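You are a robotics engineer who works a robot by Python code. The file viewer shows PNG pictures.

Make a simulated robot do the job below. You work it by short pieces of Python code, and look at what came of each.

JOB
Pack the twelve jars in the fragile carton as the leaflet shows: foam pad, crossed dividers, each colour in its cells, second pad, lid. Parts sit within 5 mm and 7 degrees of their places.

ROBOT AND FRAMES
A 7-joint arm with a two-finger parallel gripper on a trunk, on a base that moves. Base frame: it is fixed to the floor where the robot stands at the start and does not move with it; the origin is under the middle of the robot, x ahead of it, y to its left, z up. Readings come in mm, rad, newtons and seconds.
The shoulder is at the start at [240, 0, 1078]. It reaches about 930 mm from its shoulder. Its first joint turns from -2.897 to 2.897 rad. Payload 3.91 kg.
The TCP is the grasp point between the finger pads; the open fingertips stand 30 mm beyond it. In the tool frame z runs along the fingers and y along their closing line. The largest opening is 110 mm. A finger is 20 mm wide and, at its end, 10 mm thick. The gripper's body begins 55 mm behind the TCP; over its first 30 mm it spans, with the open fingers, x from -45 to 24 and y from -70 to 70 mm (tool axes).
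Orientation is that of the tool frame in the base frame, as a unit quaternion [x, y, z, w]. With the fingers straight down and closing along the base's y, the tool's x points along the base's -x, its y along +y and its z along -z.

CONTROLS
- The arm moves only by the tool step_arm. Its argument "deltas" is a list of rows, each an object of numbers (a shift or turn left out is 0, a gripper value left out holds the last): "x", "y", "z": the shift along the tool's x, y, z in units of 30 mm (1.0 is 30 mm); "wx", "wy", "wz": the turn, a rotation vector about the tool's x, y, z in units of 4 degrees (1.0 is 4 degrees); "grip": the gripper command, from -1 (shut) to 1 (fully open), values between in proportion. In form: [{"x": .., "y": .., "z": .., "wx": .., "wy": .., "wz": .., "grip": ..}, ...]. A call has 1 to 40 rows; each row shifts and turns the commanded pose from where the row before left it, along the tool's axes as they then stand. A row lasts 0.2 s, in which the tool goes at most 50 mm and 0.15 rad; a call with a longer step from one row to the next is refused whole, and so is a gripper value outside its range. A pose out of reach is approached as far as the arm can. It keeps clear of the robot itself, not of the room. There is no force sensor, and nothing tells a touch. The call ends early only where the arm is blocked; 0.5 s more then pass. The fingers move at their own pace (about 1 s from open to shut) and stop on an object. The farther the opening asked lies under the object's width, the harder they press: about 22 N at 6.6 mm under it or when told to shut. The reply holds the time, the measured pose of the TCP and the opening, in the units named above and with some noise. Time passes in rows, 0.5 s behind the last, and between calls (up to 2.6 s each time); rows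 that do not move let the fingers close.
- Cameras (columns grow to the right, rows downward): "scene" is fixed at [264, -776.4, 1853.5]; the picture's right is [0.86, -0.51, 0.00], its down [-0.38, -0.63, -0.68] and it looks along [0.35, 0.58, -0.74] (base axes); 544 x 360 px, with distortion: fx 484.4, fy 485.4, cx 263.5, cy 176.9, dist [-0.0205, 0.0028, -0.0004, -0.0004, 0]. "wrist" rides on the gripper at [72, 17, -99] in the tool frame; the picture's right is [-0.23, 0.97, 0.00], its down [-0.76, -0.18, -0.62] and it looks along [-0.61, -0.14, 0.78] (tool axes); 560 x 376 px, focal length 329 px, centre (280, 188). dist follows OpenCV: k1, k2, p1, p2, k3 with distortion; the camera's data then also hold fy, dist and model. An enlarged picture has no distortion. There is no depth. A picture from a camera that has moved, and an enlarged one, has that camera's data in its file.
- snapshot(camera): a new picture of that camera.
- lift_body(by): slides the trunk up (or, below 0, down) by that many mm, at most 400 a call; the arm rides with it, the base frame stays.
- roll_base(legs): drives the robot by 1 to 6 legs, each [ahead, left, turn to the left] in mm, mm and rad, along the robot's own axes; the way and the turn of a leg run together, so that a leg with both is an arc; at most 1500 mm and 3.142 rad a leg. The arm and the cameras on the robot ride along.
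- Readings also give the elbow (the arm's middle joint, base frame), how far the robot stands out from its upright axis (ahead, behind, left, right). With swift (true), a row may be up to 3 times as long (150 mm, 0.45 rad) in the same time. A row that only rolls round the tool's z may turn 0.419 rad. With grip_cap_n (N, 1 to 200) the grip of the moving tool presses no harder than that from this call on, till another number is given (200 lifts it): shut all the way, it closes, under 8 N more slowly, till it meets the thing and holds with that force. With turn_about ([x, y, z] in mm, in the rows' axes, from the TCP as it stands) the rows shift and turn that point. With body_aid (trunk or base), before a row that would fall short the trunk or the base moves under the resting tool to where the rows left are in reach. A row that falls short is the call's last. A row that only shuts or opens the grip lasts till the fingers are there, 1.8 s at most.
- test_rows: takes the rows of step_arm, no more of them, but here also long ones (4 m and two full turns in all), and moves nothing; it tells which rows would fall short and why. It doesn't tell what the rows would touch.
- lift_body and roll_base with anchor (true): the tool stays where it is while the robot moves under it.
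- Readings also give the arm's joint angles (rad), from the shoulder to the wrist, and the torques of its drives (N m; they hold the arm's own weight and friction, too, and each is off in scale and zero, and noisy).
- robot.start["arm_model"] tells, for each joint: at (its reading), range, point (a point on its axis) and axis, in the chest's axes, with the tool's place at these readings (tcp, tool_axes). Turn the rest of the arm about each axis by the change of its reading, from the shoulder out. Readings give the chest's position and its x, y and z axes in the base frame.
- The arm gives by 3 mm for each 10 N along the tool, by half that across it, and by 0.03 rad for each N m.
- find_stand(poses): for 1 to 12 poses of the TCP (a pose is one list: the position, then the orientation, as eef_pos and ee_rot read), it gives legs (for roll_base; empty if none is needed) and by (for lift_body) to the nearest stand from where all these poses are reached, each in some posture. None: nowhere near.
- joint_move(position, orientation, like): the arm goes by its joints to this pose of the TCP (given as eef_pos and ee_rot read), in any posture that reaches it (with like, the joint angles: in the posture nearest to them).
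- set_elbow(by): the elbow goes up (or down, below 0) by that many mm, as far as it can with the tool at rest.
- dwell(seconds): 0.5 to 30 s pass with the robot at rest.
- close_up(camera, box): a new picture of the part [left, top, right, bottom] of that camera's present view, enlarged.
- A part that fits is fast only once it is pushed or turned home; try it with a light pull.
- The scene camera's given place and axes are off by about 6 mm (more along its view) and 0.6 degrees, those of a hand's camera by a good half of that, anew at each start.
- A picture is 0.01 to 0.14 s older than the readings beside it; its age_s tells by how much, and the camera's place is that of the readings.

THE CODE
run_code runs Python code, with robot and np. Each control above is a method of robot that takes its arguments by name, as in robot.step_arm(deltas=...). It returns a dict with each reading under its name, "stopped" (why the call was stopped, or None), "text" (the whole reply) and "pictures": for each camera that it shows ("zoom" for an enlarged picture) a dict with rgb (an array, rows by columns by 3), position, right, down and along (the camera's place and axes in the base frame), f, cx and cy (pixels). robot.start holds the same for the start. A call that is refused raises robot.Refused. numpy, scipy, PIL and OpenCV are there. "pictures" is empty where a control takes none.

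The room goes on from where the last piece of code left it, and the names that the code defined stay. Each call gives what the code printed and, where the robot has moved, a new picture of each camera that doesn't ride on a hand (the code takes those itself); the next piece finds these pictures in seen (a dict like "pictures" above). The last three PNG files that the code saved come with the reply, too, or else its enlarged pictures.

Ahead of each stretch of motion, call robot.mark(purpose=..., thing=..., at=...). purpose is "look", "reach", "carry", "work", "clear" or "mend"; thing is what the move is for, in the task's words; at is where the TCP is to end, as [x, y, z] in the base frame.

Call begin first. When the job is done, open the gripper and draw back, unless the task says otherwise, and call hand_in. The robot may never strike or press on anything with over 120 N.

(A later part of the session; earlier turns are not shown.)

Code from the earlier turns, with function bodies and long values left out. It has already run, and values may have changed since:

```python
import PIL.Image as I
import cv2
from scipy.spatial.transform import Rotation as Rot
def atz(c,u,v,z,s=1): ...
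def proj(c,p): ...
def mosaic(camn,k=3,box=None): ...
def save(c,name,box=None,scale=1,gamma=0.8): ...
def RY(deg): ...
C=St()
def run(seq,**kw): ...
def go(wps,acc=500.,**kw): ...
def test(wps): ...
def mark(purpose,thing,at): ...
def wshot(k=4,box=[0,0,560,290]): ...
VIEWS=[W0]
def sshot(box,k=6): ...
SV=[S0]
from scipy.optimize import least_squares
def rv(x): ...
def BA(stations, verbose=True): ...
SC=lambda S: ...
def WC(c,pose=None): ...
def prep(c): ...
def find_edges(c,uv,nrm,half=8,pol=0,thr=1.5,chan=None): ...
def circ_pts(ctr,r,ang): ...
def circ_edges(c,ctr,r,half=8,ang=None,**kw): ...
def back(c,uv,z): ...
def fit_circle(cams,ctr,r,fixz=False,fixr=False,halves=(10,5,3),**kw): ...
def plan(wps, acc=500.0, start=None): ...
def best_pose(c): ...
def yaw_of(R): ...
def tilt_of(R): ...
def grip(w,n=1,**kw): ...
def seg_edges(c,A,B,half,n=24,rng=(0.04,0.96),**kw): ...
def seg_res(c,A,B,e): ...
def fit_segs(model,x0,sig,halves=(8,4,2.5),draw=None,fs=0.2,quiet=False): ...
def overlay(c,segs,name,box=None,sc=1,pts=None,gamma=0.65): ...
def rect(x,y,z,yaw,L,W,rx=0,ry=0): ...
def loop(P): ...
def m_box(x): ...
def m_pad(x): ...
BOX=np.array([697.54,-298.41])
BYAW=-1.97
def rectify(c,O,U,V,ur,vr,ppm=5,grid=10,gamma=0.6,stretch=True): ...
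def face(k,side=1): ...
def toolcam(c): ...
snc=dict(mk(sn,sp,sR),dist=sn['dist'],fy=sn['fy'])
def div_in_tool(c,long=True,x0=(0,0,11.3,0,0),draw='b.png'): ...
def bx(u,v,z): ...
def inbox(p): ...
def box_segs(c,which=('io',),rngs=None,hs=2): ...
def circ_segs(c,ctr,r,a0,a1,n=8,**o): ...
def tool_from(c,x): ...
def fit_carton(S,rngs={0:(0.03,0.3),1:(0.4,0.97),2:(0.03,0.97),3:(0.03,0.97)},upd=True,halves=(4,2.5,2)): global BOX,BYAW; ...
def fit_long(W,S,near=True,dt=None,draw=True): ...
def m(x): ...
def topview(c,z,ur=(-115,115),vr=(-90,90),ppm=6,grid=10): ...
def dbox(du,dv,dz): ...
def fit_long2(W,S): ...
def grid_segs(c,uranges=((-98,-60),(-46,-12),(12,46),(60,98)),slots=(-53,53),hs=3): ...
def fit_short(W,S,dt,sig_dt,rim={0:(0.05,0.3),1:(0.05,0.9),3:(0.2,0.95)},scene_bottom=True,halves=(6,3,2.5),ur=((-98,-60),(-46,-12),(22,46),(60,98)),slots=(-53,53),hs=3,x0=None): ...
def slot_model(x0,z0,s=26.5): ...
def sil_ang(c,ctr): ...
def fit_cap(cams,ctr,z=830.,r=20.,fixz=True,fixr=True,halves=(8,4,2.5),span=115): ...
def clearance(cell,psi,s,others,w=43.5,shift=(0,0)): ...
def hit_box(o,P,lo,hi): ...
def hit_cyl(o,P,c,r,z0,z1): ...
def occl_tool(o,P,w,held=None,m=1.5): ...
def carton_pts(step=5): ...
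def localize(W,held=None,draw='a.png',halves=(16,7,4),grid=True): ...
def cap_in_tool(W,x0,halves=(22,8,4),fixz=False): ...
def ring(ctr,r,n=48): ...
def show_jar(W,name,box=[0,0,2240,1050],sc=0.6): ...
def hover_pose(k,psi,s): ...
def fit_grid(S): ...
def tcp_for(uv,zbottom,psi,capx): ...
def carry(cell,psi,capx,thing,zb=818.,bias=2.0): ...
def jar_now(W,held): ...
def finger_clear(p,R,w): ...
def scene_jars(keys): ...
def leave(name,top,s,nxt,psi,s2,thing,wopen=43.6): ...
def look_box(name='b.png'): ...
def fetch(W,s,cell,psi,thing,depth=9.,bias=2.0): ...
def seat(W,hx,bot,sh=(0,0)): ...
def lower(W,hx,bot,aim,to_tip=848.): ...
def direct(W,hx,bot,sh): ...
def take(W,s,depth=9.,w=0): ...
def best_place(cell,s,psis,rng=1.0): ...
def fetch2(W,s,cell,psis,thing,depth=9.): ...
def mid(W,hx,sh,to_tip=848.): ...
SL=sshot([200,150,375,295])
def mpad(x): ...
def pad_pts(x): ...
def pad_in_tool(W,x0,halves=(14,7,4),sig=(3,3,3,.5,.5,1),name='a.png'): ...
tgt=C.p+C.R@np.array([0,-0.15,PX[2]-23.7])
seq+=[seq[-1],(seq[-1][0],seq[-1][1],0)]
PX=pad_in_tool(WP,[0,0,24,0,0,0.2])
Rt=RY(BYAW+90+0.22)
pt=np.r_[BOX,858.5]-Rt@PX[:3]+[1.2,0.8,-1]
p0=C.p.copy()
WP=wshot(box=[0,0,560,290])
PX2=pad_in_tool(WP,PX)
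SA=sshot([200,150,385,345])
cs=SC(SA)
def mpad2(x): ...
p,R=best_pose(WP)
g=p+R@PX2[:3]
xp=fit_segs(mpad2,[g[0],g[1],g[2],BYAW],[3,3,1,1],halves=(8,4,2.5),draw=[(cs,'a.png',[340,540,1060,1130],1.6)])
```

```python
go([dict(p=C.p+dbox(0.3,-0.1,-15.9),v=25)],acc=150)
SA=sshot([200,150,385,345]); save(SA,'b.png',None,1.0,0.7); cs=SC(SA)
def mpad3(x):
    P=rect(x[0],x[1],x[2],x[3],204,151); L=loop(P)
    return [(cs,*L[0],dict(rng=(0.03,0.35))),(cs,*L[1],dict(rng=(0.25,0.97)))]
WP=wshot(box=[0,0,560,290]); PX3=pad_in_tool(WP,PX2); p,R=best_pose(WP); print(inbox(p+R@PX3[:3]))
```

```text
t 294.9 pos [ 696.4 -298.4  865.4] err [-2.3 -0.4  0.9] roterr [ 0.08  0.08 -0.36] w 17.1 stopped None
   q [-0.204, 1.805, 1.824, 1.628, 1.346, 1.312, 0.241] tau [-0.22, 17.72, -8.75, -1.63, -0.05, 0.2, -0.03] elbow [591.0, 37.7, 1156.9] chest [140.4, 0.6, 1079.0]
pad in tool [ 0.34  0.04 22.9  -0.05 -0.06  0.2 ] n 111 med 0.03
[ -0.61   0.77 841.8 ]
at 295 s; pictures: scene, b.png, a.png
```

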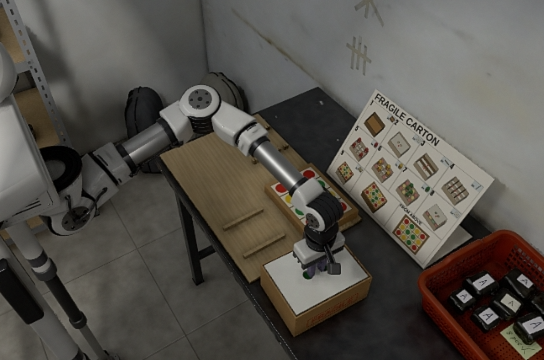

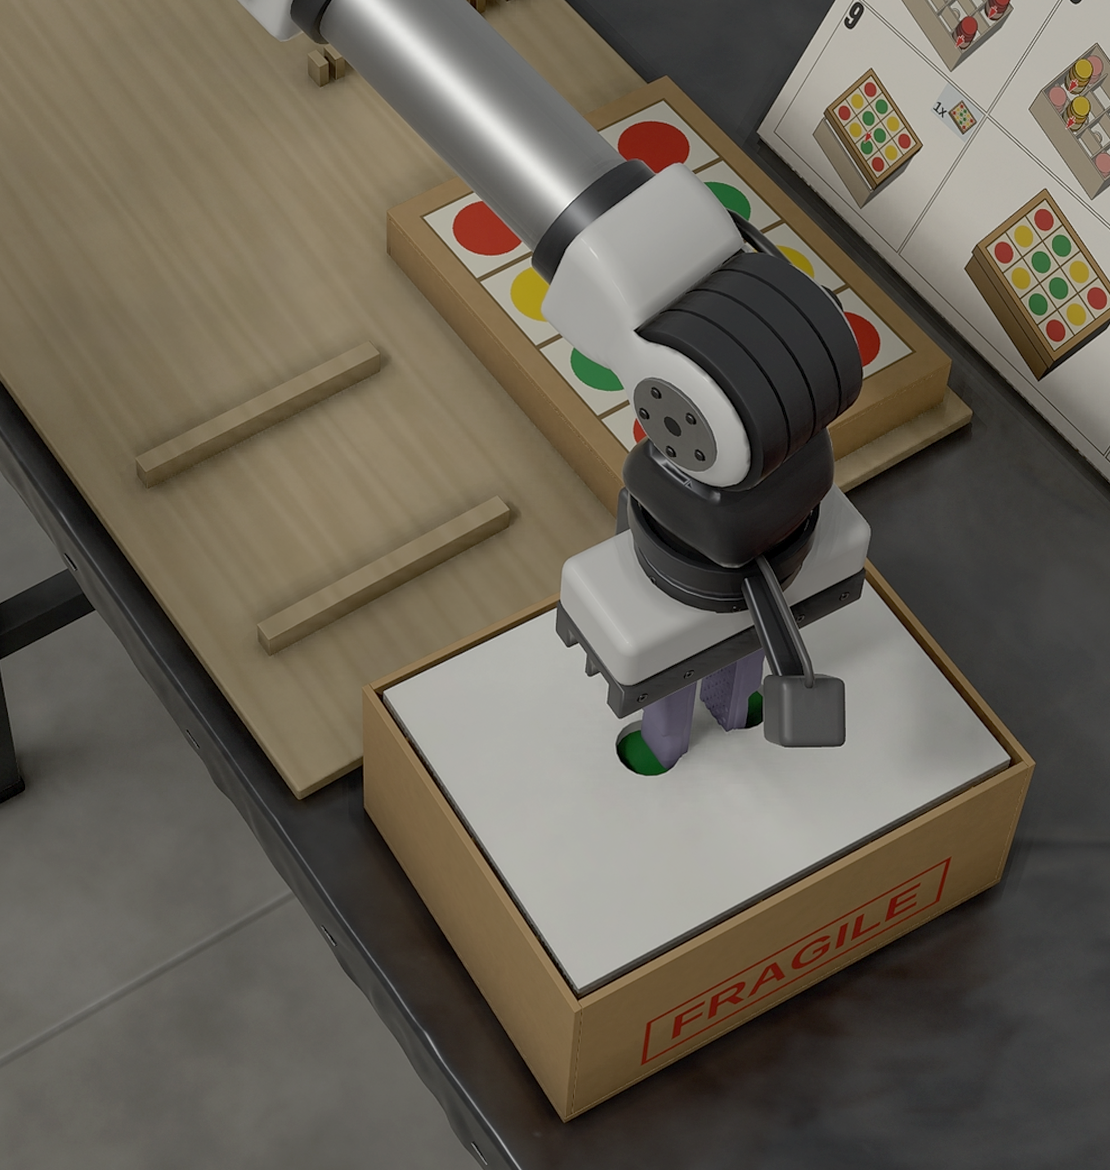

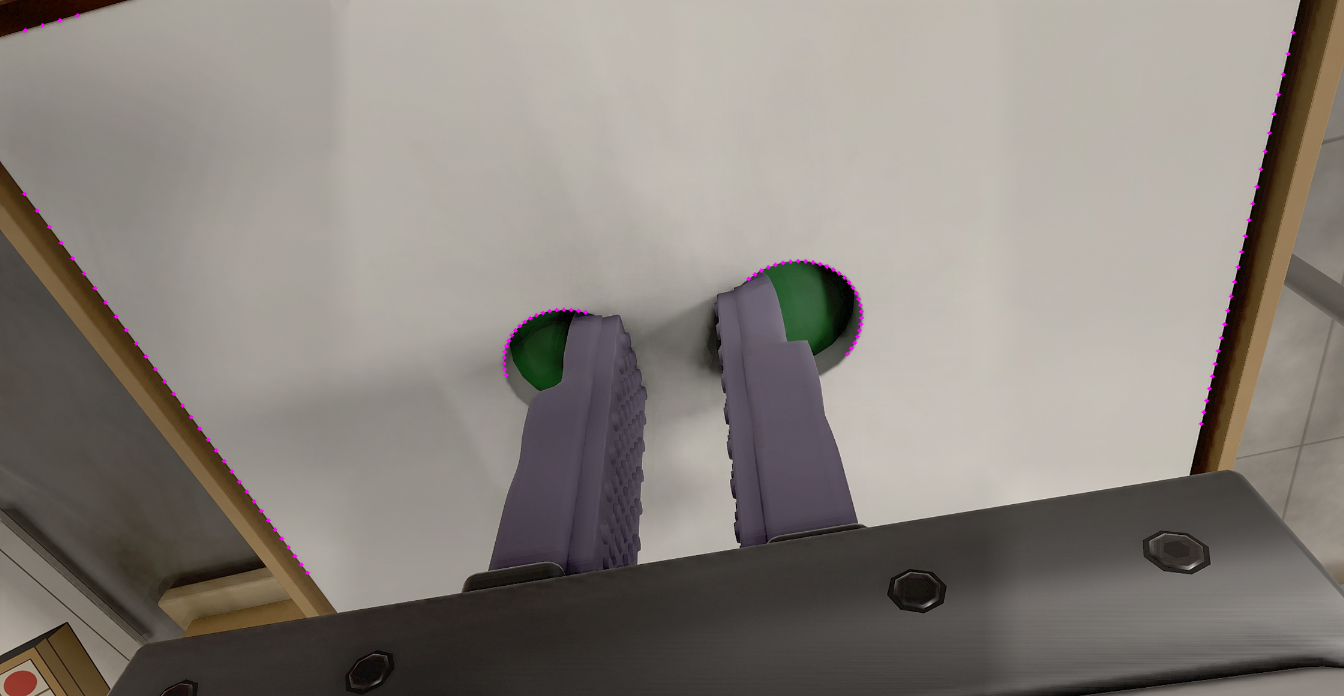

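```python
cs=SC(SL)
LID=[851.1,-64.3,791.5,1.5]
P=rect(*LID,172.5,225.5)
print(P)
ex=rv([0,0,1.5])[:,0]; ey=rv([0,0,1.5])[:,1]; ez=np.array([0,0,1.])
O=np.array([LID[0],LID[1],0])
i1=rectify(cs,O-ex*86.25,-ey,ez,(-125,125),(740,805),ppm=5.5,grid=10,gamma=0.7)
i2=rectify(cs,O-ey*112.75,ex,ez,(-125,125),(740,805),ppm=5.5,grid=10,gamma=0.7)
# wrist views that show the lid
cand=[]
for n,W in enumerate(VIEWS):
    try: c=WC(W)
    except Exception as e: continue
    for nm,pt,nr in (('-x',O-ex*86.25+[0,0,775],-ex),('-y',O-ey*112.75+[0,0,775]+ex*40,-ey),('+y',O+ey*112.75+[0,0,775],ey),('+x',O+ex*86.25+[0,0,775],ex)):
        d=c['position']-pt; uv=proj(c,pt); H,Wd=c['rgb'].shape[:2]
        p,R=best_pose(W)
        if d@nr>20 and -d@c['along']>0 and 0<uv[0]<Wd and 0<uv[1]<H:
            uv0=(uv-[c['cx'],c['cy']])/c['f']*329+[280,188]
            if uv0[1]<268-uv0[0]*0.145: cand.append((n,nm,round(np.linalg.norm(d)),round(np.degrees(np.arcsin(d@nr/np.linalg.norm(d)))),uv.round()))
for q in cand: print(q)
I.fromarray(np.vstack([i1,i2])).save('a.png')
```

```text
[array([761.93,  46.15, 791.5 ]), array([934.37,  50.67, 791.5 ]), array([ 940.27, -174.75,  791.5 ]), array([ 767.83, -179.27,  791.5 ])]
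(0, '-x', 666, 36, array([663., 870.]))
(1, '-x', 412, 38, array([964., 809.]))
(2, '-x', 289, 42, array([1263.,  825.]))
(5, '-y', 366, 32, array([488., 973.]))
(21, '-y', 382, 31, array([536., 916.]))
(22, '-y', 381, 31, array([527., 918.]))
(27, '-y', 356, 34, array([714., 888.]))
(31, '-y', 412, 27, array([331., 936.]))
(32, '-y', 413, 28, array([348., 957.]))
(35, '+y', 331, 5, array([473., 880.]))
(36, '+y', 312, 5, array([415., 975.]))
(37, '-x', 343, 11, array([1851.,  658.]))
(37, '-y', 334, 20, array([1145.,  843.]))
(38, '-x', 315, 11, array([1931.,  737.]))
(40, '+y', 390, 16, array([ 51., 945.]))
(47, '-x', 368, 16, array([202., 659.]))
(48, '-x', 343, 18, array([ 94., 753.]))
(49, '-x', 331, 19, array([ 28., 825.]))
(52, '-y', 354, 42, array([263., 659.]))
(53, '-y', 332, 46, array([185., 748.]))
(54, '-y', 317, 49, array([108., 832.]))
(61, '-y', 363, 21, array([880., 927.]))
(65, '-x', 366, 12, array([2170.,  578.]))
(78, '-y', 378, 40, array([158., 717.]))
(82, '-y', 336, 34, array([ 42., 386.]))
(90, '-y', 365, 32, array([ 478., 1001.]))
at 295 s; pictures: a.png
```

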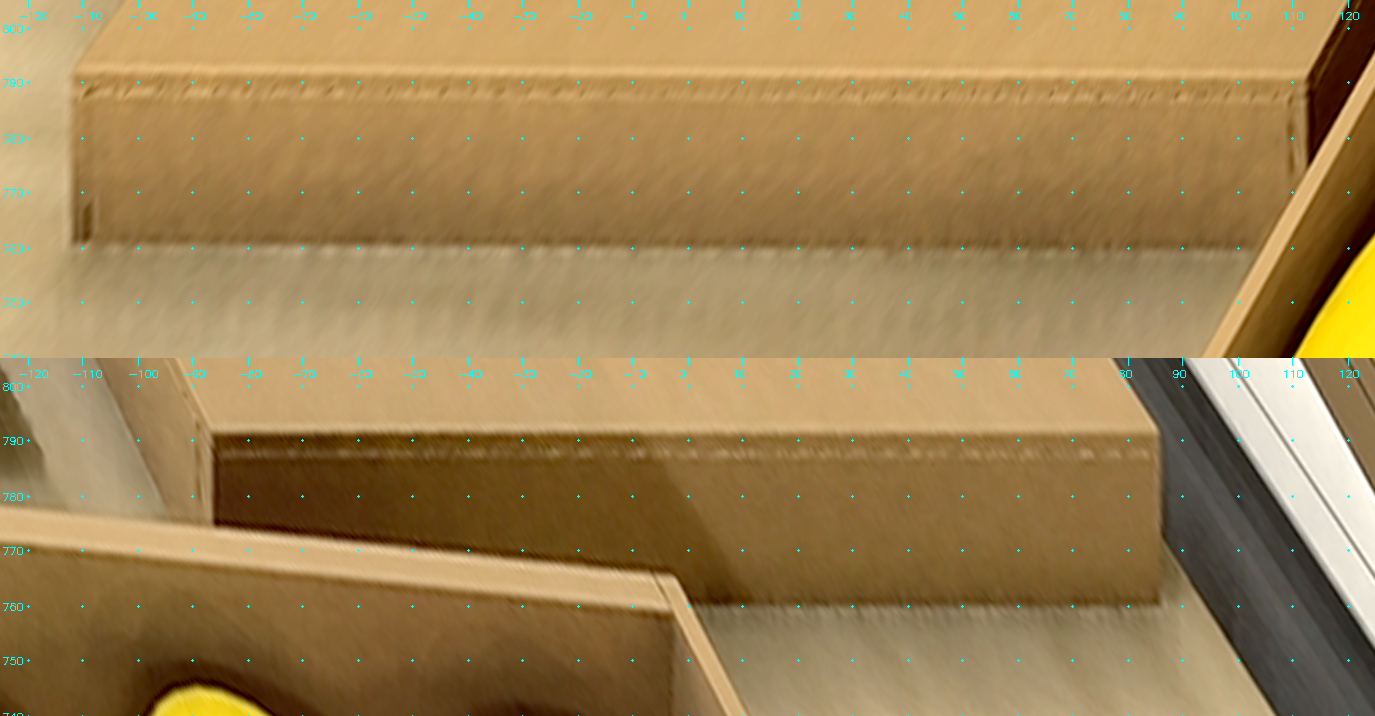

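```python
ims=[]
for n in (2,54,78,82):
    c=WC(VIEWS[n]); 
    P=rect(*LID,172.5,225.5); B=rect(LID[0],LID[1],760.3,LID[3],172.5,225.5)
    overlay(c,loop(P)+loop(B)+list(zip(P,B)),'t%d.png'%n,None,0.3 if c['rgb'].shape[1]<2500 else 0.2); ims.append(np.array(I.open('t%d.png'%n)))
h=max(a.shape[0] for a in ims); w=max(a.shape[1] for a in ims)
ims=[np.pad(a,((0,h-a.shape[0]),(0,w-a.shape[1]),(0,0))) for a in ims]
I.fromarray(np.vstack([np.hstack(ims[:2]),np.hstack(ims[2:])])).save('a.png')
import os
for n in (2,54,78,82): os.remove('t%d.png'%n)
print(robot.start['text'][:3000])
```

```text
t: 0.0
eef_pos: [441.7, 229.8, 1095.4]
ee_rot: [-0.001, 1.0, 0.0, 0.0]
gripper_width: 109.9
joint angles: [-1.943, 1.682, 0.923, 2.238, 1.047, 1.984, 2.695]
joint torques: [-0.65, 12.04, -6.09, -3.16, 0.0, 0.26, 0.0]
elbow: [137.3, 339.7, 1137.6]
trunk travel left (down, up): [-593.0, 89.0]
robot x, y, heading: [2.3, 1.2, -0.002]
stands out: [490.0, 340.0, 414.0, 340.0]
chest position: [140.3, 0.4, 1077.3]
chest axes: [[1.0, 0.0, 0.0], [0.0, 1.0, 0.0], [0.0, 0.0, 1.0]]
at 295 s; pictures: a.png
```

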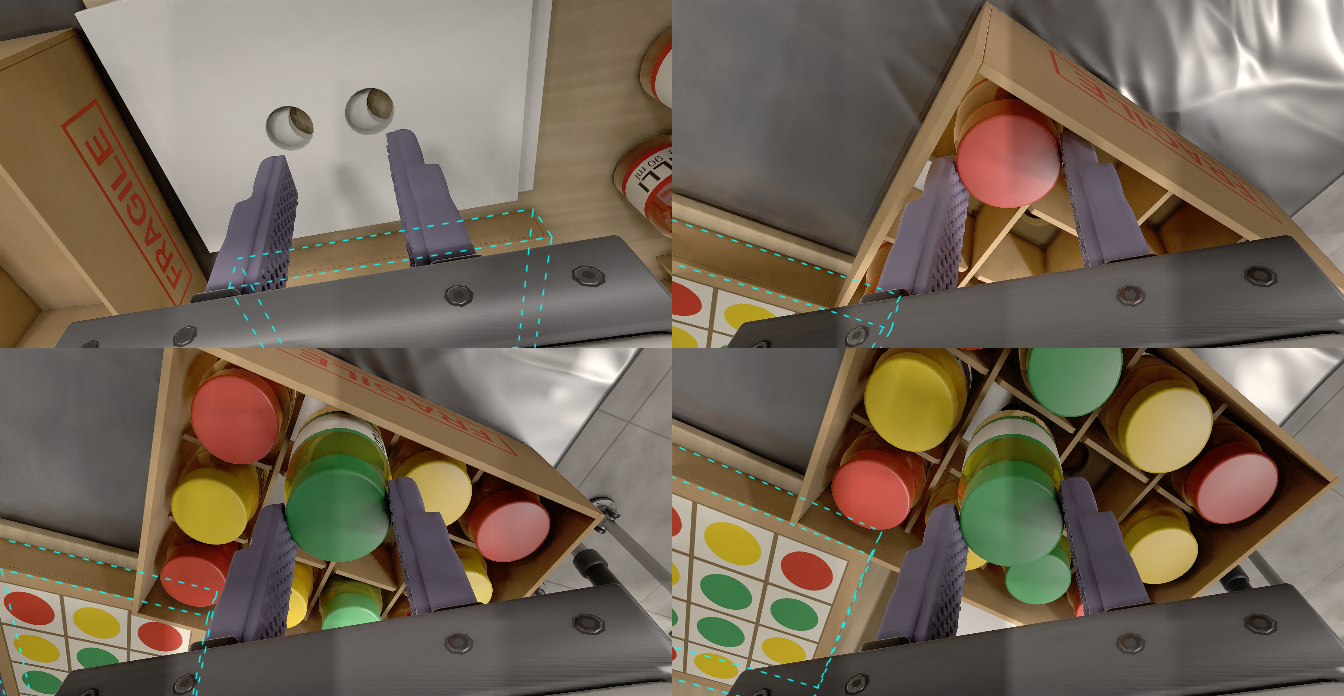

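```python
cs=SC(SL); wv={n:WC(VIEWS[n],VIEWS[n].get('pose')) for n in (2,54,78,82)}
def mlid(x):
    P=rect(x[0],x[1],x[2],x[3],x[4],x[5]); B=rect(x[0],x[1],x[6],x[3],x[4],x[5]); L=loop(P); LB=loop(B)
    out=[(cs,*L[0],{}),(cs,*L[1],{}),(cs,*L[2],{}),(cs,*L[3],dict(thr=0.4)),(cs,*LB[2],dict(rng=(0.02,0.42))),(cs,*LB[3],dict(rng=(0.1,0.97))),(cs,P[0],B[0],{}),(cs,P[2],B[2],{})]
    out+=[(wv[82],*L[2],dict(rng=(0.3,0.65),wt=0.6)),(wv[82],*LB[2],dict(rng=(0.3,0.65),wt=0.6)),(wv[82],*L[3],dict(rng=(0.1,0.35),wt=0.6)),(wv[78],*L[2],dict(rng=(0.1,0.6),wt=0.6)),(wv[78],*LB[2],dict(rng=(0.1,0.55),wt=0.6))]
    return out
xl=fit_segs(mlid,[*LID,172.5,225.5,760.3],[3,3,3,1,3,3,3],halves=(6,4,2.5),draw=[(cs,'a.png',[360,50,1000,600],2.0)])
cs2=SC(SA)
im=rectify(cs2,[0,0,773.0],[0,-1,0],[1,0,0],(-120,220),(520,800),ppm=3.6,grid=20,gamma=0.7); I.fromarray(im).save('b.png')
```

```text
fit [851.6  -63.78 790.43   1.35 172.66 225.31 758.95] | seg med [(0.07, 24), (0.06, 24), (0.04, 24), (0.12, 24), (0.02, 24), (-0.06, 24), (0.06, 24), (-0.1, 23), (0.06, 24), (0.04, 23), None, (-0.03, 22), (0.0, 24)]
at 295 s; pictures: a.png, b.png
```

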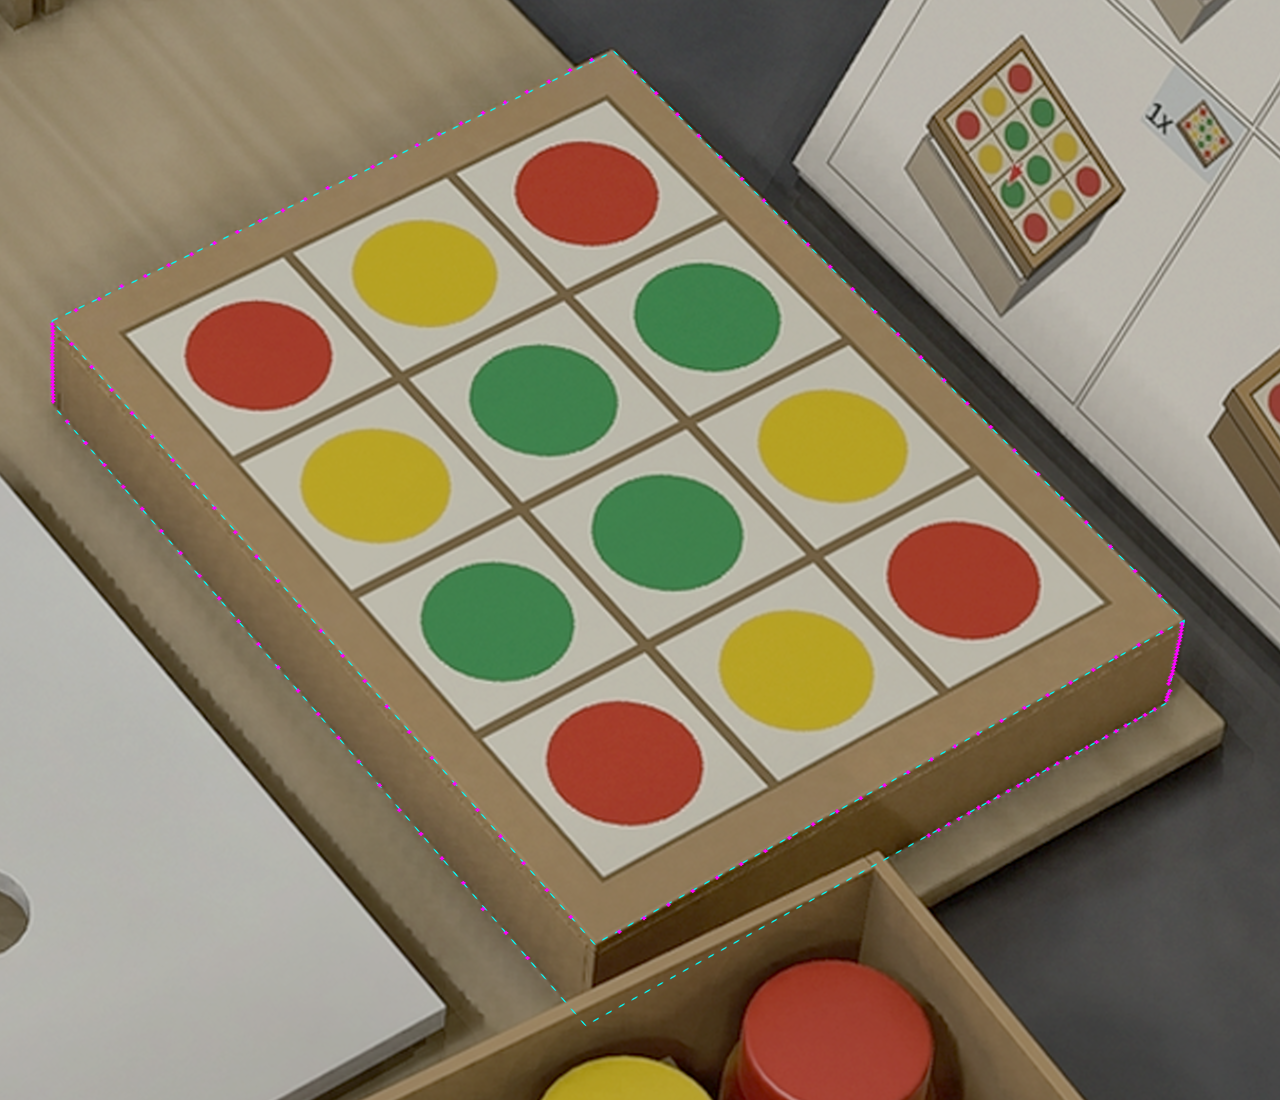

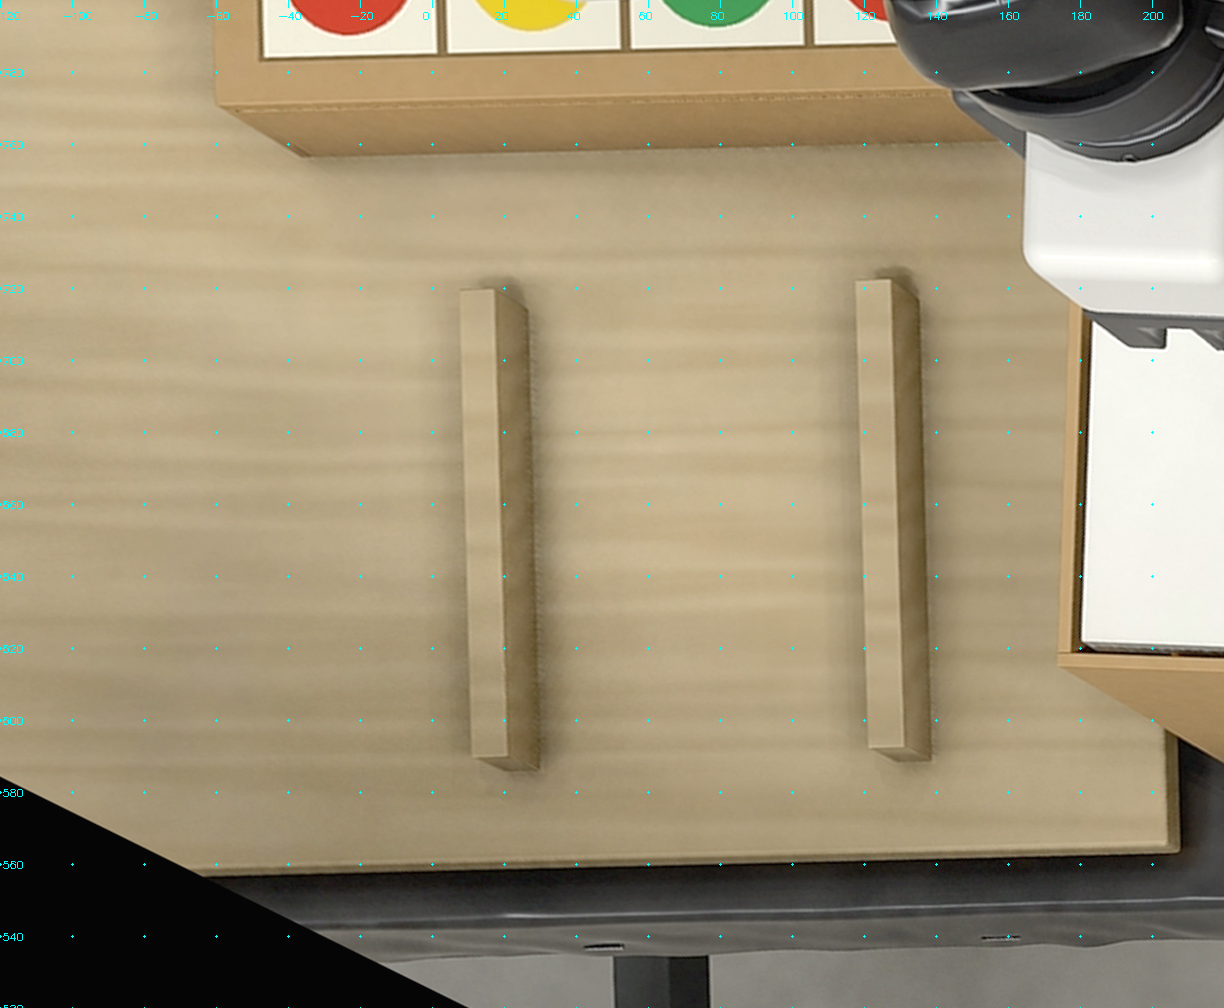

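```python
im=rectify(cs,[0,0,774.0],[0,-1,0],[1,0,0],(-240,0),(740,960),ppm=4,grid=10,gamma=0.7); I.fromarray(im).save('a.png')
# other stored scene views that cover the rack
for n,S in enumerate(SV):
    c=SC(S); uv=proj(c,[[800,170,774],[925,170,774],[800,282,774]]); H,Wd=c['rgb'].shape[:2]
    if (uv>0).all() and (uv[:,0]<Wd).all() and (uv[:,1]<H).all(): print(n,S['read']['t'],S['read']['eef_pos'])
print(C.last['text'])
am=robot.start['arm_model']; print(am)
```

```text
0 0.0 [441.7, 229.8, 1095.4]
14 50.8 [860.1, 226.0, 821.6]
32 114.9 [775.2, -253.1, 854.2]
34 129.9 [622.7, -342.1, 853.0]
36 146.0 [624.8, -249.5, 856.8]
38 161.1 [768.5, -348.9, 854.5]
40 175.6 [670.1, -348.5, 853.9]
42 190.0 [721.3, -251.5, 855.1]
45 222.3 [618.5, -296.3, 855.3]
t: 294.9
eef_pos: [696.4, -298.4, 865.4]
ee_rot: [-0.694, 0.72, 0.001, 0.0]
gripper_width: 17.1
joint angles: [-0.204, 1.805, 1.824, 1.628, 1.346, 1.312, 0.241]
joint torques: [-0.22, 17.72, -8.75, -1.63, -0.05, 0.2, -0.03]
elbow: [591.0, 37.7, 1156.9]
joints allow a turn about the tool's z of: [2.793, -3.316]
trunk travel left (down, up): [-593.0, 89.0]
robot x, y, heading: [2.3, 1.2, -0.002]
stands out: [754.0, 340.0, 340.0, 398.0]
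chest position: [140.4, 0.6, 1079.0]
chest axes: [[1.0, 0.0, 0.0], [0.0, 1.0, 0.0], [0.0, 0.0, 1.0]]
{'at': [-1.94185, 1.68197, 0.92258, 2.23751, 1.04632, 1.98514, 2.69479], 'range': [[-2.86234, 2.86234], [-1.15192, 2.16421], [-2.56563, 2.56563], [0.03491, 2.56563], [-2.86234, 2.86234], [-2.00713, 2.00713], [-3.00197, 3.00197]], 'point': [[100.0, 0.0, 100.0], [100.0, 0.0, 0.0], [61.1, 100.0, 12.0], [-2.7, 341.4, 61.1], [99.2, 326.6, 123.7], [301.3, 229.9, 222.3], [301.4, 229.9, 152.3]], 'axis': [[0.0, 0.0, -1.0], [0.9319, 0.3627, 0.0], [-0.3604, 0.9262, 0.111], [0.5306, 0.3014, -0.7923], [0.8258, -0.3947, 0.4029], [0.4312, 0.9022, 0.0], [0.0003, -0.0001, -1.0]], 'slides': [False, False, False, False, False, False, False], 'tcp': [301.4, 229.9, 17.3], 'tool_axes': [[-1.0, -0.0009, -0.0003], [-0.0009, 1.0, -0.0001], [0.0003, -0.0001, -1.0]]}
at 295 s; pictures: a.png
```

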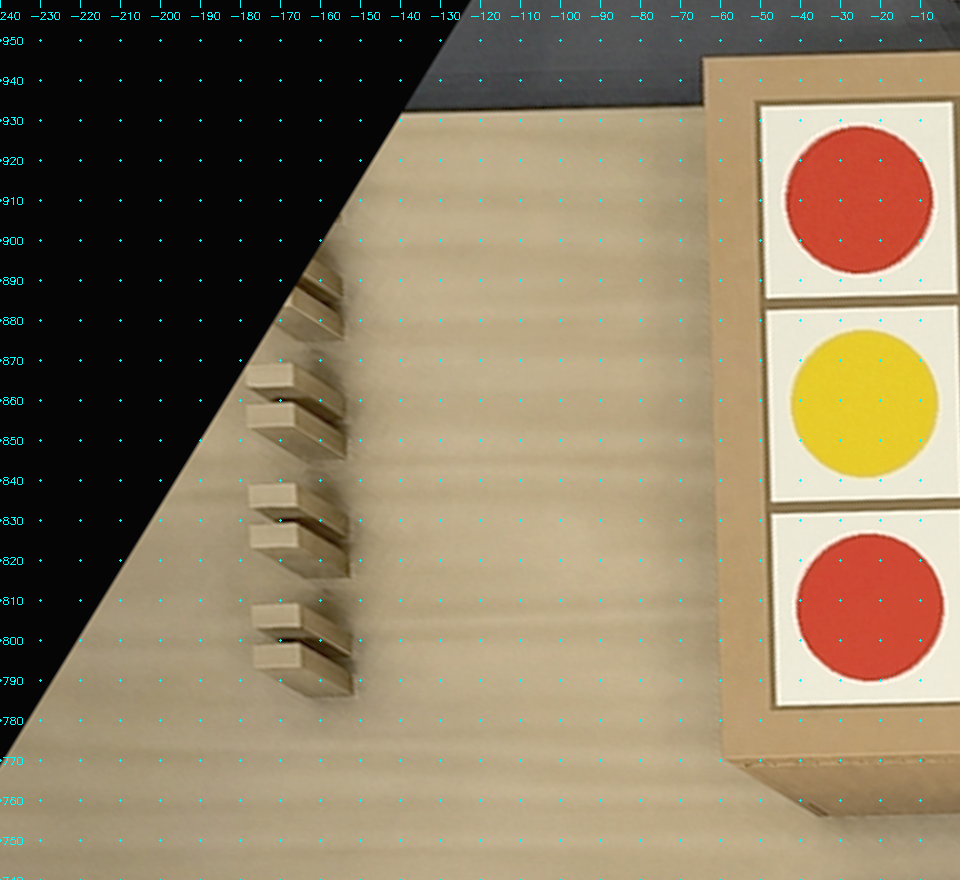

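```python
def RH(yaw,side,pitch=0):
    # fingers level along heading yaw; side=+1: camera on the left (tool y up), -1: camera on the right
    z=np.array([1.,0,0]); y=np.array([0,0,1.])*side; x=np.cross(y,z)
    return rv([0,0,yaw])@rv([0,pitch,0])@np.stack([x,y,z],1)
pq=lambda p,R:[float(v) for v in np.r_[p,Rot.from_matrix(R).as_quat()]]
for side in (1,-1):
    poses=[pq([470,85,775],RH(0,side)),pq([504,85,775],RH(0,side)),pq([510,85,885],RH(0,side)),pq([540,-100,885],RH(0,side)),pq([560,-294,885],RH(-2,side,4)),pq([559,-294,832],RH(-2,side)),pq([520,-294,832],RH(-2,side))]
    print(side,robot.find_stand(poses=poses)['text'])
AM=robot.start['arm_model']; 
def fk(q,chest=None):
    chest=np.array(C.last['chest position']) if chest is None else np.array(chest)
    R=np.eye(3); t=np.zeros(3); pts=[];axs=[]
    for i in range(7):
        a=np.array(AM['axis'][i]); a=a/np.linalg.norm(a); p=np.array(AM['point'][i])
        pts.append(R@p+t+chest); axs.append(R@a)
        Ri=Rot.from_rotvec(a*(q[i]-AM['at'][i])).as_matrix(); t=R@(p-Ri@p)+t; R=R@Ri
    return R@np.array(AM['tcp'])+t+chest,R@np.array(AM['tool_axes']).T,np.array(pts),np.array(axs)
p,R,pts,axs=fk(C.last['joint angles']); print(p,C.last['eef_pos'],np.degrees(Rot.from_matrix(R@C.R.T).as_rotvec())); print(pts)
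S0=robot.snapshot(camera='scene'); c=mosaic('scene',3,[0,0,280,360]); save(c,'a.png',None,1,0.6)
```

```text
1 legs: [[-150.0, 0.0, 0.0], [0.0, 0.0, 0.262]]
by: 0.0
-1 legs: [[-225.0, -150.0, 0.0]]
by: 0.0
[ 698.09 -296.79  864.29] [696.4, -298.4, 865.4] [ 0.07 -0.13 -0.27]
[[ 240.4     0.6  1179.  ]
 [ 240.4     0.6  1079.  ]
 [ 343.24   21.87 1104.08]
 [ 592.21   38.57 1153.99]
 [ 649.16  -65.36 1132.11]
 [ 697.58 -296.93 1069.29]
 [ 697.79 -296.91  999.29]]
at 295 s; pictures: scene, a.png
```

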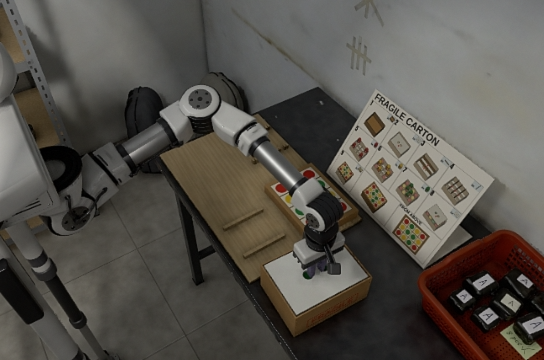

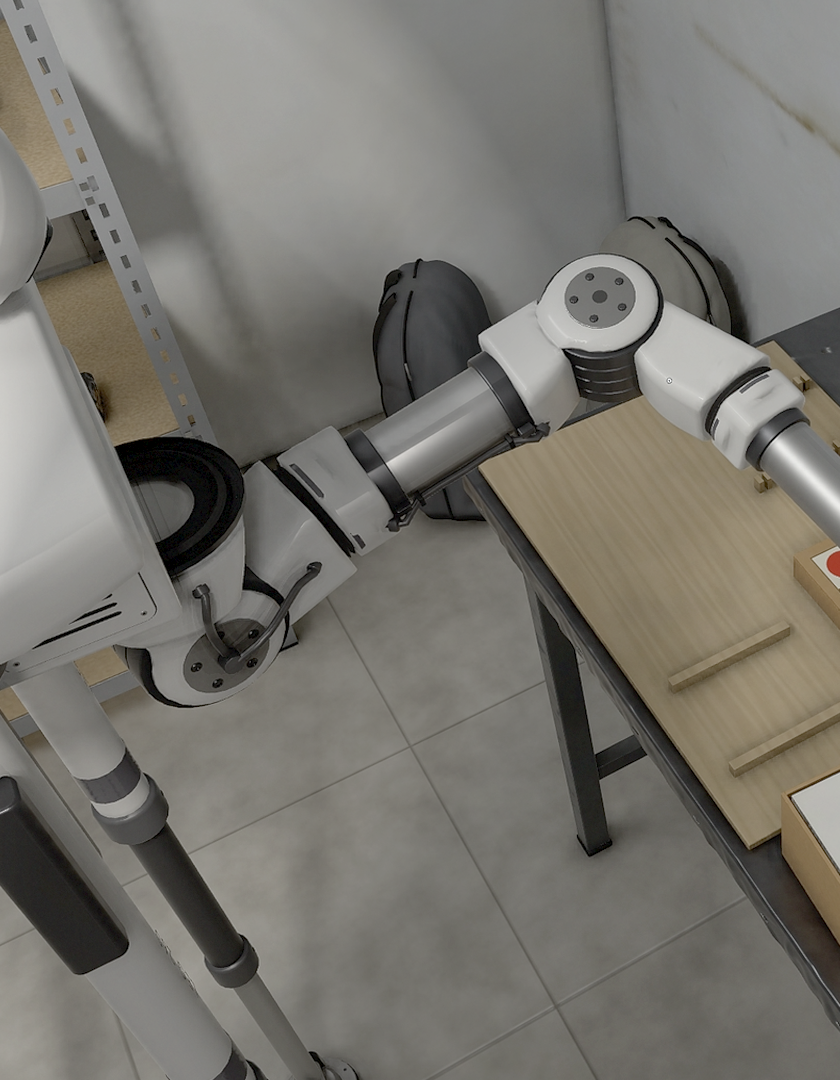

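```python
for side in (1,-1):
    for p,yw,pt in (([470,85,775],0,0),([504,85,775],0,0),([510,85,885],0,0),([540,-100,885],0,0),([560,-294,885],-2,4),([559,-294,832],-2,0),([520,-294,832],-2,0)):
        print(side,p,robot.find_stand(poses=[pq(p,RH(yw,side,pt))])['text'].replace('\n',' '))
LIM=np.array(AM['range'])
def ik(p,R,q0,chest=None,w=0.02):
    def res(q):
        a,B,_,_=fk(q,chest); return np.r_[(a-p)/100,Rot.from_matrix(B@R.T).as_rotvec()*2,(q-q0)*w]
    s=least_squares(res,np.clip(q0,LIM[:,0]+0.03,LIM[:,1]-0.03),bounds=(LIM[:,0]+0.02,LIM[:,1]-0.02)); a,B,pts,_=fk(s.x,chest)
    return s.x,np.linalg.norm(a-p),pts
```

```text
1 [470, 85, 775] legs: [[75.0, 0.0, 0.0]] by: 0.0
1 [504, 85, 775] legs: [[0.0, 150.0, 0.0]] by: 0.0
1 [510, 85, 885] legs: [[-150.0, 0.0, 0.0]] by: 0.0
1 [540, -100, 885] legs: [[-75.0, 0.0, 0.0]] by: 0.0
1 [560, -294, 885] legs: [] by: 0.0
1 [559, -294, 832] legs: [] by: 0.0
1 [520, -294, 832] legs: [] by: 0.0
-1 [470, 85, 775] legs: [[75.0, 75.0, 0.0]] by: 0.0
-1 [504, 85, 775] legs: [[75.0, 0.0, 0.0]] by: 0.0
-1 [510, 85, 885] legs: [[-75.0, -75.0, 0.0]] by: 0.0
-1 [540, -100, 885] legs: [[-150.0, 0.0, 0.0]] by: 0.0
-1 [560, -294, 885] legs: [] by: 0.0
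-1 [559, -294, 832] legs: [] by: 0.0
-1 [520, -294, 832] legs: [] by: -100.0
at 295 s; pictures: scene
```

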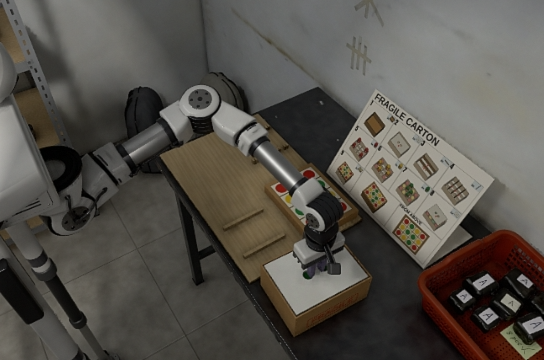

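```python
print('leaflet base',atz(snc,326.5,172.5,750),atz(snc,424,269,750))
LL,LW,LH=225.3,172.6,31.3
def poly_lid(s): return np.array([q[:2] for q in rect(s[0],s[1],0,s[2],LL,LW)])
def mkrect(c,yaw,L,W): return np.array([q[:2] for q in rect(c[0],c[1],0,yaw,L,W)])
lf0,lf1=atz(snc,326.5,172.5,750)[:2],atz(snc,424,269,750)[:2]
OBS={'railL':mkrect((655,-14.2),1.4,130.5,10),'railR':mkrect((657.5,-124.2),1.4,130.5,10),'posts':mkrect((859,172.6),1.4,131.5,12),'posts2':mkrect((857,284),1.4,131.5,12),
     'carton':mkrect(BOX,BYAW,216.6,163.7),'leaflet':np.array([lf0,lf0+[100,0],lf1+[100,0],lf1])}
def sd_pt(P,q):
    d=[];ins=True
    for i in range(len(P)):
        a,b=P[i],P[(i+1)%len(P)]; t=np.clip((q-a)@(b-a)/((b-a)@(b-a)),0,1); d.append(np.linalg.norm(q-a-t*(b-a)))
        if (b-a)[0]*(q-a)[1]-(b-a)[1]*(q-a)[0]>0: ins=False
    return -min(d) if ins else min(d)
def gaps(s):
    P=poly_lid(s); return {k:min([sd_pt(P,q) for q in O]+[sd_pt(O,q) for q in P]) for k,O in OBS.items()}
s0=np.array([851.6,-63.8,91.35]); s1=np.array([642.0,88.0,178.03])
K=14
g=[]
for t in np.linspace(0,1,K+1):
    if t<0.15: g.append(s0+[-38*t/0.15,0,0])
    elif t<0.6:
        a=(t-0.15)/0.45*67; v=rv([0,0,a])[:2,:2]@(s0[:2]+[-38,0]-[720,-7.5]); g.append(np.r_[v+[720,-7.5],91.35+a])
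    else: last=g[8]; g.append(last+(s1-last)*(t-8/14)/(1-8/14))
g=np.array(g); sc=np.array([1,1,2.2])
from scipy.interpolate import CubicSpline
def full(z): return np.vstack([s0,z.reshape(-1,3),s1])
def res(z):
    Q=full(z); M=np.vstack([Q[1:-1],(Q[1:]+Q[:-1])/2]); pen=[]
    for s in M:
        G=gaps(s); pen+=[max(0,7.3-G['railL']),max(0,9-G['railR']),max(0,7.3-G['posts']),max(0,20-G['carton']),max(0,25-G['leaflet'])]
    return np.r_[np.array(pen)*3,(np.diff(Q,axis=0)*sc).ravel()*0.15,(np.diff(Q,2,axis=0)*sc).ravel()*0.5]
sol=least_squares(res,g[1:-1].ravel(),max_nfev=40); PATH=full(sol.x)
for s in PATH: print(s.round(1),{k:round(v,1) for k,v in gaps(s).items()})
im=np.full((800,1000,3),255,np.uint8); f=lambda P:np.int32(np.stack([(330-P[:,1])*1.4,(1050-P[:,0])*1.4],1))
for O in OBS.values(): cv2.fillPoly(im,[f(O)],(120,90,50))
for i,s in enumerate(PATH): cv2.polylines(im,[f(poly_lid(s))],True,(255-i*17,0,i*17),1)
cv2.line(im,(0,int(500*1.4)),(1000,int(500*1.4)),(0,0,0),1); I.fromarray(im).save('a.png')
```

```text
leaflet base [976.67  21.08 750.  ] [ 986.89 -400.94  750.  ]
[851.6 -63.8  91.4] {'railL': np.float64(43.8), 'railR': np.float64(43.9), 'posts': np.float64(117.5), 'posts2': np.float64(228.9), 'carton': np.float64(41.1), 'leaflet': np.float64(40.7)}
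[848.2 -57.2  92. ] {'railL': np.float64(39.9), 'railR': np.float64(41.3), 'posts': np.float64(109.9), 'posts2': np.float64(221.3), 'carton': np.float64(46.6), 'leaflet': np.float64(42.8)}
[844.5 -49.9  93.4] {'railL': np.float64(35.4), 'railR': np.float64(39.3), 'posts': np.float64(100.6), 'posts2': np.float64(212.0), 'carton': np.float64(52.0), 'leaflet': np.float64(43.7)}
[840.3 -41.1  96. ] {'railL': np.float64(29.7), 'railR': np.float64(38.8), 'posts': np.float64(87.9), 'posts2': np.float64(199.3), 'carton': np.float64(57.4), 'leaflet': np.float64(42.7)}
[835.3 -29.7 100.8] {'railL': np.float64(22.7), 'railR': np.float64(40.9), 'posts': np.float64(70.4), 'posts2': np.float64(181.8), 'carton': np.float64(63.2), 'leaflet': np.float64(38.9)}
[829.1 -14.6 108.8] {'railL': np.float64(14.6), 'railR': np.float64(47.7), 'posts': np.float64(47.1), 'posts2': np.float64(158.5), 'carton': np.float64(71.0), 'leaflet': np.float64(32.3)}
[821.2   5.7 121.3] {'railL': np.float64(7.0), 'railR': np.float64(62.0), 'posts': np.float64(19.3), 'posts2': np.float64(130.7), 'carton': np.float64(85.5), 'leaflet': np.float64(24.8)}
[811.   33.1 139.9] {'railL': np.float64(3.4), 'railR': np.float64(85.9), 'posts': np.float64(3.2), 'posts2': np.float64(105.3), 'carton': np.float64(120.3), 'leaflet': np.float64(24.5)}
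[797.9  56.3 151.1] {'railL': np.float64(7.3), 'railR': np.float64(102.3), 'posts': np.float64(6.6), 'posts2': np.float64(103.1), 'carton': np.float64(154.4), 'leaflet': np.float64(60.9)}
[776.7  70.4 156.4] {'railL': np.float64(7.8), 'railR': np.float64(107.6), 'posts': np.float64(7.1), 'posts2': np.float64(108.4), 'carton': np.float64(171.3), 'leaflet': np.float64(90.4)}
[751.5  81.  158.5] {'railL': np.float64(7.7), 'railR': np.float64(109.1), 'posts': np.float64(7.2), 'posts2': np.float64(110.1), 'carton': np.float64(181.3), 'leaflet': np.float64(118.9)}
[724.9  90.7 159.8] {'railL': np.float64(7.6), 'railR': np.float64(109.9), 'posts': np.float64(7.1), 'posts2': np.float64(111.0), 'carton': np.float64(191.4), 'leaflet': np.float64(147.7)}
[697.9  97.8 162.2] {'railL': np.float64(7.3), 'railR': np.float64(111.2), 'posts': np.float64(6.9), 'posts2': np.float64(112.4), 'carton': np.float64(201.1), 'leaflet': np.float64(176.2)}
[670.2  97.7 167.9] {'railL': np.float64(6.2), 'railR': np.float64(113.2), 'posts': np.float64(5.3), 'posts2': np.float64(113.8), 'carton': np.float64(209.0), 'leaflet': np.float64(203.0)}
[642.  88. 178.] {'railL': np.float64(6.6), 'railR': np.float64(116.4), 'posts': np.float64(35.7), 'posts2': np.float64(111.3), 'carton': np.float64(216.8), 'leaflet': np.float64(224.1)}
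at 295 s; pictures: a.png
```

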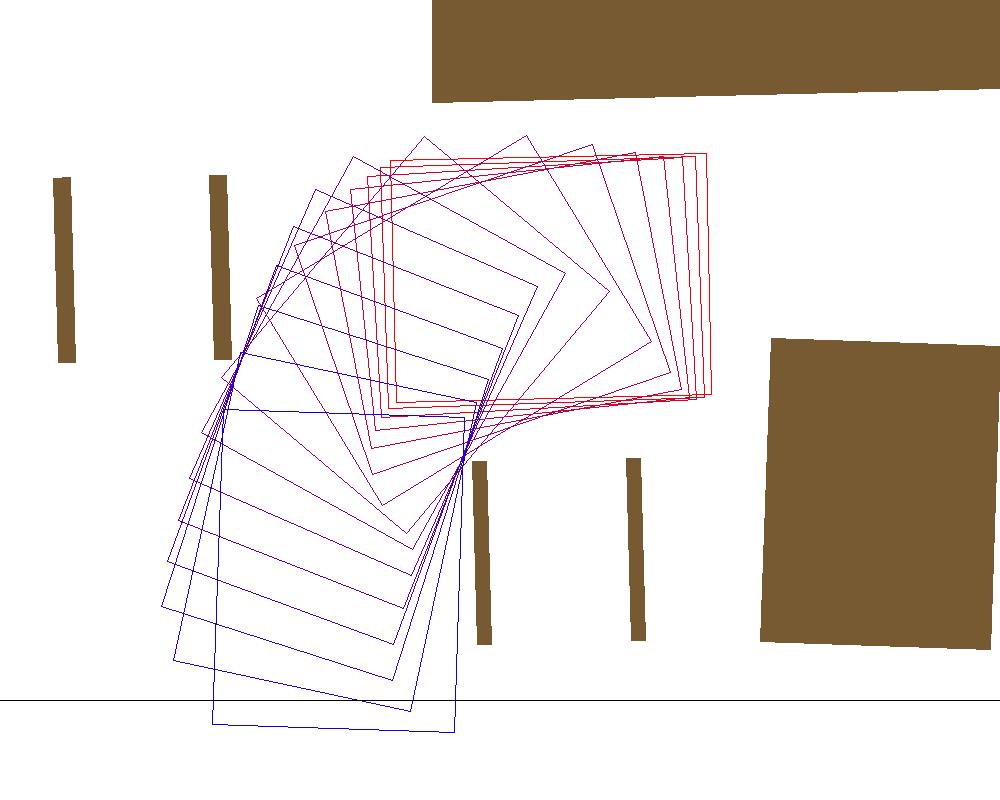

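```python
BACK=92.0   # fingertips this far behind the lid's middle
def tool_on_lid(s,z): 
    h=np.radians(s[2]); return np.r_[s[0]-BACK*np.cos(h),s[1]-BACK*np.sin(h),z],RY(s[2])
hp,hR=tool_on_lid(s0,825.5); hp=hp+[1.5,0,0]; p0=C.p.copy()
test([dict(p=p0+[0,0,35]),dict(p=np.r_[hp[:2],895],R=hR),dict(p=hp)]+[dict(zip(('p','R'),tool_on_lid(s,817))) for s in PATH])
mark('clear','second foam pad',p0+[0,0,30]); grip(27)
mark('reach','lid',hp-[0,0,6])
go([dict(p=p0+[0,0,12],v=40),dict(p=p0+[0,0,40],v=120,r=14),dict(p=np.r_[hp[:2],892],R=hR,w=110,gf=0.1,v=170,r=22),dict(p=hp,v=90)],acc=450)
WL=wshot(box=[0,0,560,290]); save(WL,'a.png',None,0.6,0.7); SB=sshot([200,130,400,345]); save(SB,'b.png',None,1.0,0.7)
```

```text
every row is in reach
t 295.8 pos [ 695.9 -298.7  865.9] err [-2.8 -0.7  1.4] roterr [-0.    0.   -0.36] w 27.0 stopped None
   q [-0.204, 1.805, 1.822, 1.63, 1.346, 1.312, 0.239] tau [-0.6, 17.19, -8.32, -1.89, -0.01, 0.24, 0.01] elbow [591.7, 37.8, 1156.3] chest [140.4, 0.6, 1079.0]
t 299.0 pos [ 855.2 -156.7  826.3] err [-0.1 -0.9  0.8] roterr [-0.    0.16 -0.22] w 109.8 stopped None
   q [-0.318, 1.672, 1.861, 1.187, 1.361, 1.344, 0.721] tau [-0.71, 20.3, -7.44, -1.79, 0.02, 0.18, 0.03] elbow [591.8, 81.1, 1108.2] chest [140.4, 0.6, 1079.0]
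at 299 s; pictures: scene, a.png, b.png
```

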